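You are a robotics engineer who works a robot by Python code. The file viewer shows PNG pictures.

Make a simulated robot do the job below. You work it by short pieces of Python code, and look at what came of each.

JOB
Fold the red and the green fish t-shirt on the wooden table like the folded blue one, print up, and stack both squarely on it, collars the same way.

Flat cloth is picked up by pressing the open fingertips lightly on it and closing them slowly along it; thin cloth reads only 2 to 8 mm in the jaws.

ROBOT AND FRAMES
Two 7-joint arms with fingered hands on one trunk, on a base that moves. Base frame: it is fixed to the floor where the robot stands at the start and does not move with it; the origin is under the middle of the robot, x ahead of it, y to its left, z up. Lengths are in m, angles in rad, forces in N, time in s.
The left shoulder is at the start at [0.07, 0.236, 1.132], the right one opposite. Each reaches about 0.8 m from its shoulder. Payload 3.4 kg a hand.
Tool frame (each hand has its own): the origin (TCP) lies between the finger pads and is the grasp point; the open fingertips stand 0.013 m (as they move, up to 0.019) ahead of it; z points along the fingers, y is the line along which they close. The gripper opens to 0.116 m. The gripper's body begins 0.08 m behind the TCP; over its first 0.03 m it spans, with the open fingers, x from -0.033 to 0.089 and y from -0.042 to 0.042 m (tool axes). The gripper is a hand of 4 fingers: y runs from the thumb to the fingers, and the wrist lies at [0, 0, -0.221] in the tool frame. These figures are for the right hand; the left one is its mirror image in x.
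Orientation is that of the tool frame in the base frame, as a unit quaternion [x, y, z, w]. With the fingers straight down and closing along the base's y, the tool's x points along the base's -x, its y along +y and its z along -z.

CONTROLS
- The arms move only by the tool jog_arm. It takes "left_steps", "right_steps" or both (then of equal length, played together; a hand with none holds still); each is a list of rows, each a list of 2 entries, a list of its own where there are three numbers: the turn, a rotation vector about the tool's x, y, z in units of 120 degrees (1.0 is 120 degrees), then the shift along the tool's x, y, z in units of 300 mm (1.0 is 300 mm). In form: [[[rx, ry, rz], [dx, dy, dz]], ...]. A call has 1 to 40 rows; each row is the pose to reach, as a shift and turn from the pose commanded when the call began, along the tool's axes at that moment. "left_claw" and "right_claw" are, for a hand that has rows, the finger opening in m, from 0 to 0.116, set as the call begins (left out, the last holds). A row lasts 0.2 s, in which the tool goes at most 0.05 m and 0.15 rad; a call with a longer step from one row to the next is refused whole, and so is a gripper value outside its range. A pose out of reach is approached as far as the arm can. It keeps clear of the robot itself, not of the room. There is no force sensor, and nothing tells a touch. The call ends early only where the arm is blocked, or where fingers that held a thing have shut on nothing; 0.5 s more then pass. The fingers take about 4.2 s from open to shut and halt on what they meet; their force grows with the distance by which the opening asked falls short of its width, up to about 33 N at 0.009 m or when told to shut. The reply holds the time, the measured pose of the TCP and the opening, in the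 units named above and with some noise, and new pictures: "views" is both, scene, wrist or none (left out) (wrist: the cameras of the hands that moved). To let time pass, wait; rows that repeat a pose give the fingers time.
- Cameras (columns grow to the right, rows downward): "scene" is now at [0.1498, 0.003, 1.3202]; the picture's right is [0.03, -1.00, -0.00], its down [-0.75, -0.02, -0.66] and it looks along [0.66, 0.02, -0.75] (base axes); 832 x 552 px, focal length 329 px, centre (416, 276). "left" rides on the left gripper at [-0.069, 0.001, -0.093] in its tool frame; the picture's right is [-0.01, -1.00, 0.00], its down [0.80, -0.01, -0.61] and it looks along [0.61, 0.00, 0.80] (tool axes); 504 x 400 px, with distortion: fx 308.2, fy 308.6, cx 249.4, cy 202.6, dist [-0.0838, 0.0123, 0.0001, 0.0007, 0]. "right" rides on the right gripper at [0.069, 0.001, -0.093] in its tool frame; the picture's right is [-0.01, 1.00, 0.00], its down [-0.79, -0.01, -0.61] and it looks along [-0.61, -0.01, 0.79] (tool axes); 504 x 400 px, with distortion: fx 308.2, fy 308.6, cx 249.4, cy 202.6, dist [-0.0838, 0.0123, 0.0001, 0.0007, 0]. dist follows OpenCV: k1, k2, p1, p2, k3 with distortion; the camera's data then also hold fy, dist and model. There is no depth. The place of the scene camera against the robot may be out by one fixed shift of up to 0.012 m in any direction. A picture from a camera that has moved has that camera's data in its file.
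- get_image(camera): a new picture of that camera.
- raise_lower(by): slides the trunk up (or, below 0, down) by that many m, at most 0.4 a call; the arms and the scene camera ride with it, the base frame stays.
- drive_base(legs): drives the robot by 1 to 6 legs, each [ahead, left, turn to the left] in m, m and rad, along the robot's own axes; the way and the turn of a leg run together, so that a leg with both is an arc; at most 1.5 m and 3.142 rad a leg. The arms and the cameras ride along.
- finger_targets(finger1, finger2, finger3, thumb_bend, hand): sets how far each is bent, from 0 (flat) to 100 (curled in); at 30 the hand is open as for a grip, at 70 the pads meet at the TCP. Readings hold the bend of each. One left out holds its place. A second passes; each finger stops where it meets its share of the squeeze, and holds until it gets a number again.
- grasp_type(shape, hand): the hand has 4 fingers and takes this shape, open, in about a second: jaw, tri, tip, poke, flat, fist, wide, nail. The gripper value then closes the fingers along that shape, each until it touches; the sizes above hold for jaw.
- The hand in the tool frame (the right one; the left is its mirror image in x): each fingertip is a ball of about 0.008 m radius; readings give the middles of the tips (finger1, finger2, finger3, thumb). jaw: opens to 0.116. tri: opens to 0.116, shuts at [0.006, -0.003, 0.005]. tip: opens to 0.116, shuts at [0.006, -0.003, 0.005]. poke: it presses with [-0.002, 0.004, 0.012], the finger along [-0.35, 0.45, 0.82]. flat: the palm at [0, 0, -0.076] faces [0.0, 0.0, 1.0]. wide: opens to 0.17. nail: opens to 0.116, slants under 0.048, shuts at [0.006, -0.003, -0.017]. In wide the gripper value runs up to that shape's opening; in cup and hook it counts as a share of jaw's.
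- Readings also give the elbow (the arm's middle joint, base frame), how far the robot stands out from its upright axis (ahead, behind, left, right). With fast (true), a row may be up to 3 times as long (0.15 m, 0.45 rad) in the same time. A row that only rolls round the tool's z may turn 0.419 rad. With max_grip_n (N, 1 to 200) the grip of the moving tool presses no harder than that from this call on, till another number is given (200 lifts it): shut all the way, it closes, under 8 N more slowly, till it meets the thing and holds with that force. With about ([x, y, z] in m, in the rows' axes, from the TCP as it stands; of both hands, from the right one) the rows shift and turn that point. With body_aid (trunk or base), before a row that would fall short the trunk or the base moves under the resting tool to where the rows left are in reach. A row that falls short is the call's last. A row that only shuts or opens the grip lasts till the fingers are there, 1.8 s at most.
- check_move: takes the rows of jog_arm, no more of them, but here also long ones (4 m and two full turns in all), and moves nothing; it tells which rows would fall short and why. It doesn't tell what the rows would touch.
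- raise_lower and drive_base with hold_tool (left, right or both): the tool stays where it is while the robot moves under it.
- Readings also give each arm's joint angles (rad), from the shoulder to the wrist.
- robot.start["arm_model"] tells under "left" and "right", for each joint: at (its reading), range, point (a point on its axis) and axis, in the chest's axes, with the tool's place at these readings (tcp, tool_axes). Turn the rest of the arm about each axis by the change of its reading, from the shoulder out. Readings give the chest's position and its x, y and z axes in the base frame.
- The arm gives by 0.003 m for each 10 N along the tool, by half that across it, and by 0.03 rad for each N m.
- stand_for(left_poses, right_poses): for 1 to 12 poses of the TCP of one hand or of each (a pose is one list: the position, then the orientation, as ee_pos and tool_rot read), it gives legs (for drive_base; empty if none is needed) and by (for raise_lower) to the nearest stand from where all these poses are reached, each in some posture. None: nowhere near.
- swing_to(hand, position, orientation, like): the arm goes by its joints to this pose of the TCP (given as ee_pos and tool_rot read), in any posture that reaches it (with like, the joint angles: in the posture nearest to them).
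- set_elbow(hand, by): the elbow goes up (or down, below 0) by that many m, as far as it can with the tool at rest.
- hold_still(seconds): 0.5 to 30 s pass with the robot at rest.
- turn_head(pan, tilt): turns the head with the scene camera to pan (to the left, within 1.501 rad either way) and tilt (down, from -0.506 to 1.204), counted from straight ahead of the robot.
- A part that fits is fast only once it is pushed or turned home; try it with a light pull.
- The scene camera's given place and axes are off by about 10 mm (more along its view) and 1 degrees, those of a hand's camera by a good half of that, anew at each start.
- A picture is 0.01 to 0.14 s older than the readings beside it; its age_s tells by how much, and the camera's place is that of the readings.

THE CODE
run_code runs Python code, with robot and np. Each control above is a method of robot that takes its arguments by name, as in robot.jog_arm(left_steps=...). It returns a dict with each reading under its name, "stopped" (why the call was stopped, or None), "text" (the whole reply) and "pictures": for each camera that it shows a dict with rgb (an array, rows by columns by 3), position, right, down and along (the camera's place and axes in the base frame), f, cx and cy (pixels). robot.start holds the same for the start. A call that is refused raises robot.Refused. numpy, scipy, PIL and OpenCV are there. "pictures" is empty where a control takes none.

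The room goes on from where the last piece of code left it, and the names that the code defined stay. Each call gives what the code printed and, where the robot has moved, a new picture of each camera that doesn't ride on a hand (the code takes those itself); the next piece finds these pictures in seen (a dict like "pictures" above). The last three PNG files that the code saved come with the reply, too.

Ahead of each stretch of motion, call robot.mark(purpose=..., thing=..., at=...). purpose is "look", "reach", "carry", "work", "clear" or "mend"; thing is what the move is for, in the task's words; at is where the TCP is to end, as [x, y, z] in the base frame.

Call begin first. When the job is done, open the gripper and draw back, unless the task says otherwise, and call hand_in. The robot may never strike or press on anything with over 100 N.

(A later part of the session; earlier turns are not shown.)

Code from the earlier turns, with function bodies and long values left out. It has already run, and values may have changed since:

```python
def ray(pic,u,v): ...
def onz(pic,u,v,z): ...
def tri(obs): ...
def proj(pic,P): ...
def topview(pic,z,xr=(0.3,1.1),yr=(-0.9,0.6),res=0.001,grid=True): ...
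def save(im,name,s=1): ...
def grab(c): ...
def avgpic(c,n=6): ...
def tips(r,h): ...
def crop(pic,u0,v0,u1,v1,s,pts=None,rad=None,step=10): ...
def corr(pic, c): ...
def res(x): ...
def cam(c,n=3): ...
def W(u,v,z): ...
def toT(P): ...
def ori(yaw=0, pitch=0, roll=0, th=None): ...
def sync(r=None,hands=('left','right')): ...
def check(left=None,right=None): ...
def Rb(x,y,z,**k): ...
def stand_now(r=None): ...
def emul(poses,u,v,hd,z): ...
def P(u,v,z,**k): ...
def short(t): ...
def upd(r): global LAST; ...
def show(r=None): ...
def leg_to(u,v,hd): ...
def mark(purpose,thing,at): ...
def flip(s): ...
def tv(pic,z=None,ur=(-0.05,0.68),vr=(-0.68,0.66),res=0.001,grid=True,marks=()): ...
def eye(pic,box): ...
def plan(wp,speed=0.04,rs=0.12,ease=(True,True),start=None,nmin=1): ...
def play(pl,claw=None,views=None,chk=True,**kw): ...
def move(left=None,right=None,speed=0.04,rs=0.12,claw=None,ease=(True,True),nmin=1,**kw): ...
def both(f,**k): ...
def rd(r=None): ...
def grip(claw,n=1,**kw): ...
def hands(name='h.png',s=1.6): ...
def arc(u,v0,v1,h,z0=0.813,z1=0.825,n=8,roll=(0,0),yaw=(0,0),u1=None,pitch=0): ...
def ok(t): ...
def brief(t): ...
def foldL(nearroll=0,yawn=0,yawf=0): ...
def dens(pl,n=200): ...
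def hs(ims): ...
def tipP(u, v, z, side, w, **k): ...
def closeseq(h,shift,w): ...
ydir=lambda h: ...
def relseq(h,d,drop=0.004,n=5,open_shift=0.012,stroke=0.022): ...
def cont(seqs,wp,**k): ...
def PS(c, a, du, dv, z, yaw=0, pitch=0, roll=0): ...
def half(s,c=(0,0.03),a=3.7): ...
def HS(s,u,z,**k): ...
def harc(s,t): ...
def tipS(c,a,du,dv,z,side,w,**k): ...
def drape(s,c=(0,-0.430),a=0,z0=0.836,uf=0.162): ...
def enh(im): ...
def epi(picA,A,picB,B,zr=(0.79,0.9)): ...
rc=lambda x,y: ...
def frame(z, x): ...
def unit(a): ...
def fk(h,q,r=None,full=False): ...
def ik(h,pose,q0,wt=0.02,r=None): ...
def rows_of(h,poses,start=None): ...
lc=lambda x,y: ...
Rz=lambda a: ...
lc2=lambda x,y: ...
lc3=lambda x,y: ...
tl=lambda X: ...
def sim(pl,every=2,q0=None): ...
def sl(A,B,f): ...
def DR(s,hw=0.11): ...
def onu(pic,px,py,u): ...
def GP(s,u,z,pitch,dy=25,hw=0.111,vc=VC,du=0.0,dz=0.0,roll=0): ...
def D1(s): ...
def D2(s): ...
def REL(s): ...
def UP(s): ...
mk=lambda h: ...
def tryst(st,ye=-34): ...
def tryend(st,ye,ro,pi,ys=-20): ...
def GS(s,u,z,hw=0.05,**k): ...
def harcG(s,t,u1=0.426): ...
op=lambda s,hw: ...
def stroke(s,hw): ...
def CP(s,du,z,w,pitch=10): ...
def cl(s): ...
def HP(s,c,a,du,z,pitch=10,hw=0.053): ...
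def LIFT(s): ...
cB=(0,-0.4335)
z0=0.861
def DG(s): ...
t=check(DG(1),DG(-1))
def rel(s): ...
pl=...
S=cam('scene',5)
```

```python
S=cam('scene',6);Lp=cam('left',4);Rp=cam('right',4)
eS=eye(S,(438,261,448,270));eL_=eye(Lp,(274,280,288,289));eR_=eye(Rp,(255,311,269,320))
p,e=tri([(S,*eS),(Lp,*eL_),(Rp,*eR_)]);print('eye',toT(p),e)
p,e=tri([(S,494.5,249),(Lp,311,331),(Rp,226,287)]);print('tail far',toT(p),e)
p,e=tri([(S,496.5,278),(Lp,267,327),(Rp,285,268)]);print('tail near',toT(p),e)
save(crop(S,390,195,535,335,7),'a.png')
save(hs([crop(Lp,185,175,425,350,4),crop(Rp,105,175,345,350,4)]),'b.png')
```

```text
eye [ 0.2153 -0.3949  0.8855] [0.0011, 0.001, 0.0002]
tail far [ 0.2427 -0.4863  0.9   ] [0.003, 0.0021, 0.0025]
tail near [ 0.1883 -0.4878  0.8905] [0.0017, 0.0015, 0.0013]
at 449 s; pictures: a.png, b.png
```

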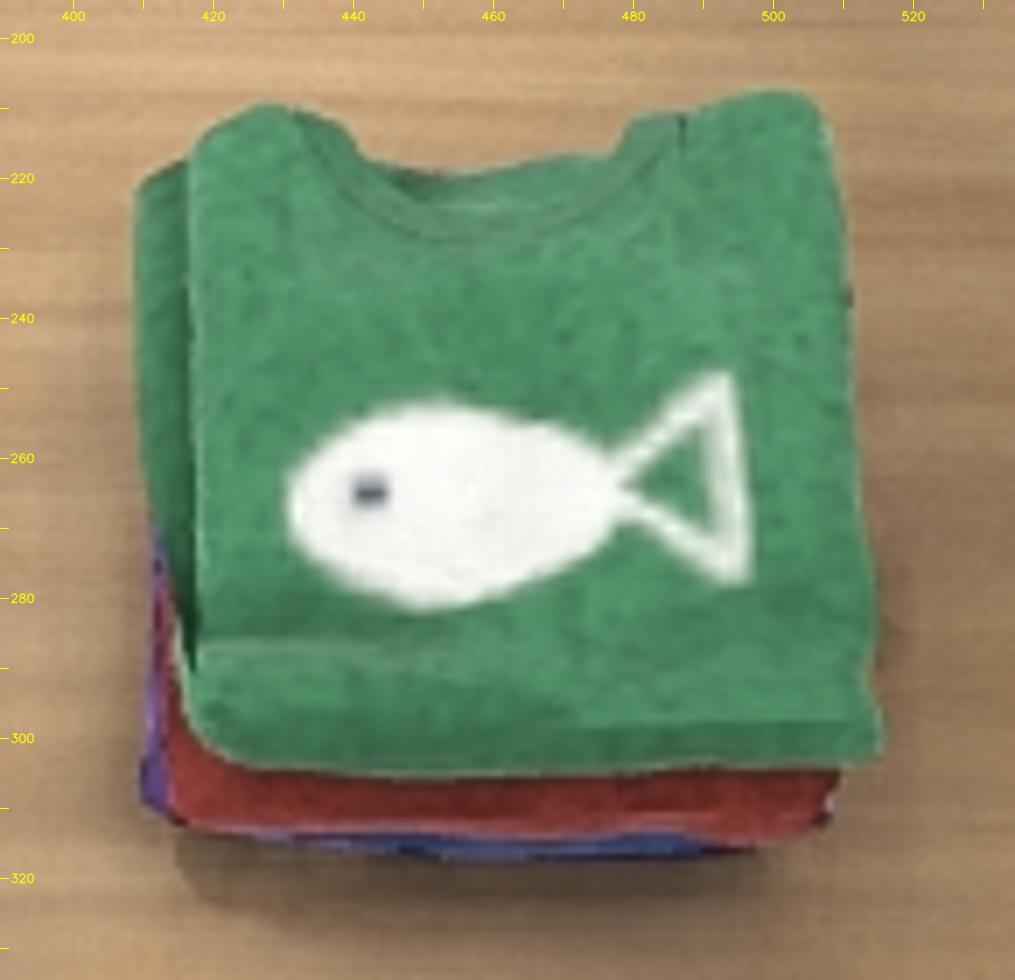

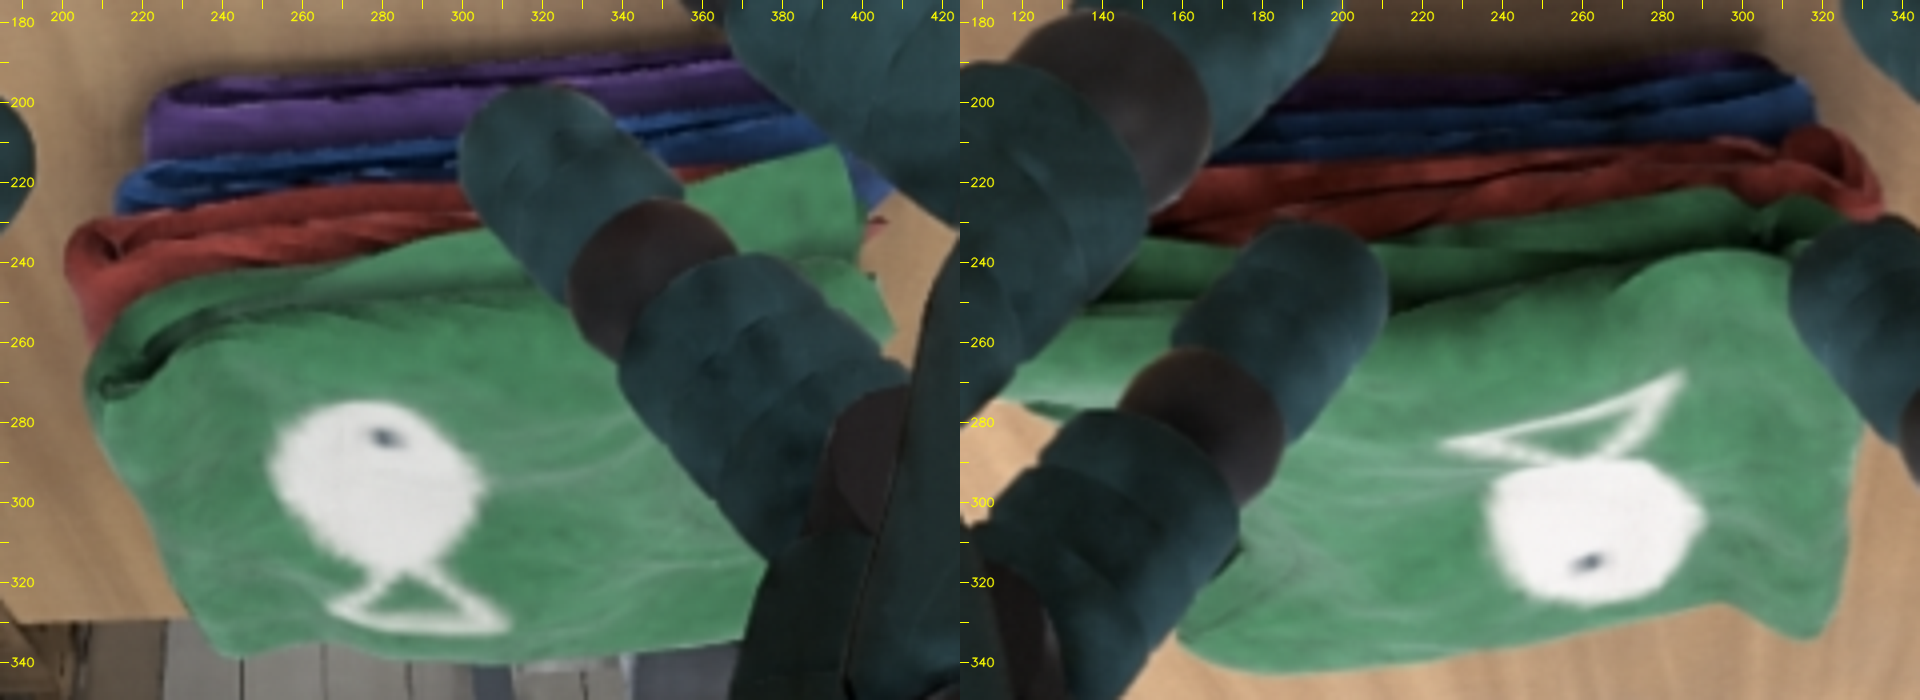

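```python
Lw=[P(0.165,-0.12,1.03,yaw=80,roll=-3,pitch=-6)];Rw=[P(0.155,-0.64,1.03,yaw=85,roll=3,pitch=-8)]
mark('clear','stack of t-shirts',Lw[0][0])
r=move(left=Lw,right=Rw,claw={'left':0.1,'right':0.1},nmin=10);show()
S2=cam('scene',5);print('eye px',eS,eye(S2,(436,259,450,272)))
save(tv(S2,0.885,ur=(0.05,0.45),vr=(-0.62,-0.22),res=0.0005),'t0.png')
```

```text
left T [ 0.1647 -0.1188  1.0299] err [-0.0004  0.0012 -0.0001] rot err 0.005 w 0.0998 bend [36.0, 36.0, 36.0, 35.0] q [ 1.43  1.21 -1.36  2.24 -1.45  1.67  0.85]
right T [ 0.1553 -0.6391  1.0298] err [ 0.0003  0.0009 -0.0002] rot err 0.005 w 0.1011 bend [36.0, 36.0, 36.0, 35.0] q [ 1.05  1.39 -0.97  2.22 -1.45  1.75  0.91]
t 451.5 stand [-0.1861 -0.3468  1.2336] hd 0.2
eye px (np.float64(442.35965104724545), np.float64(265.0079624204726)) (np.float64(442.50842105263155), np.float64(264.7473684210526))
at 452 s; pictures: scene, t0.png
```

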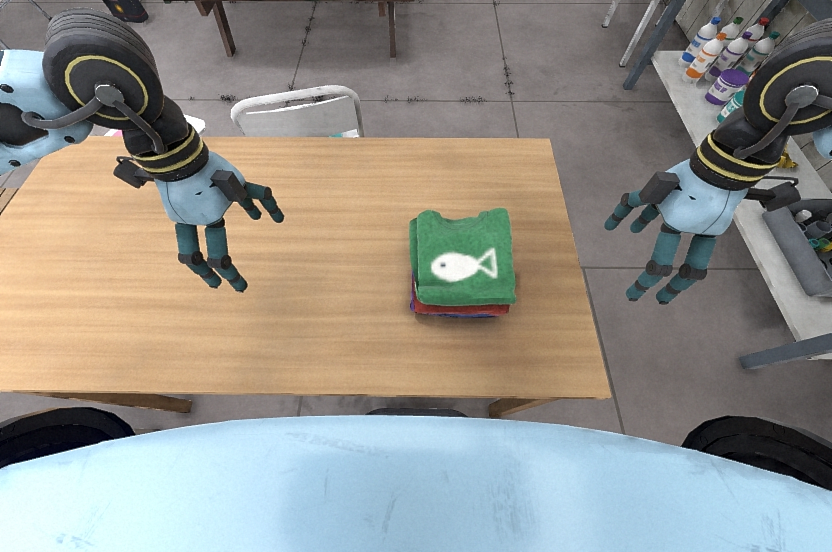

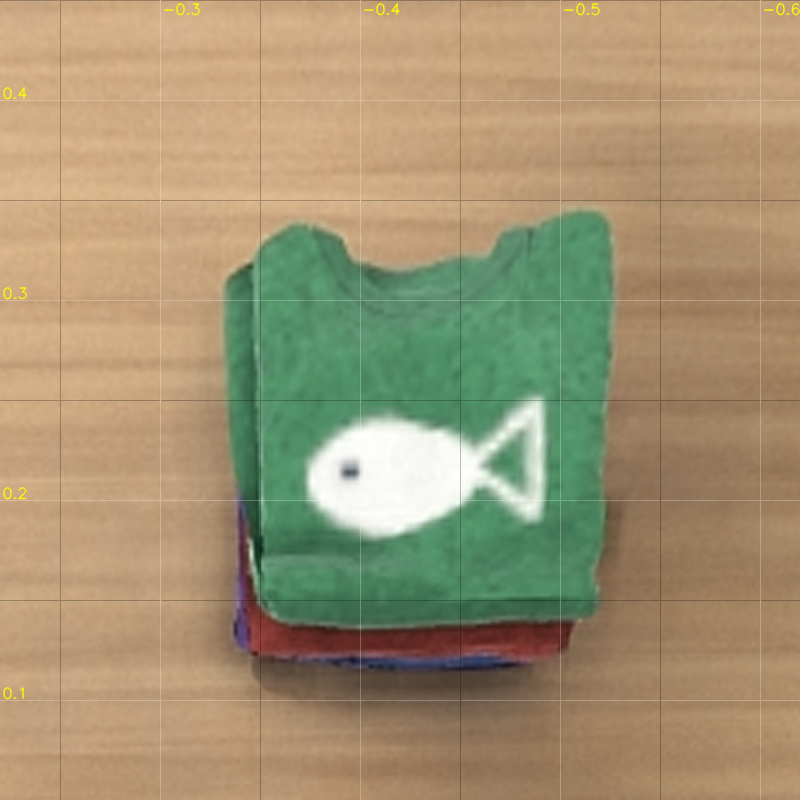

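Request:
hand_in()

```text
Handed in.
```

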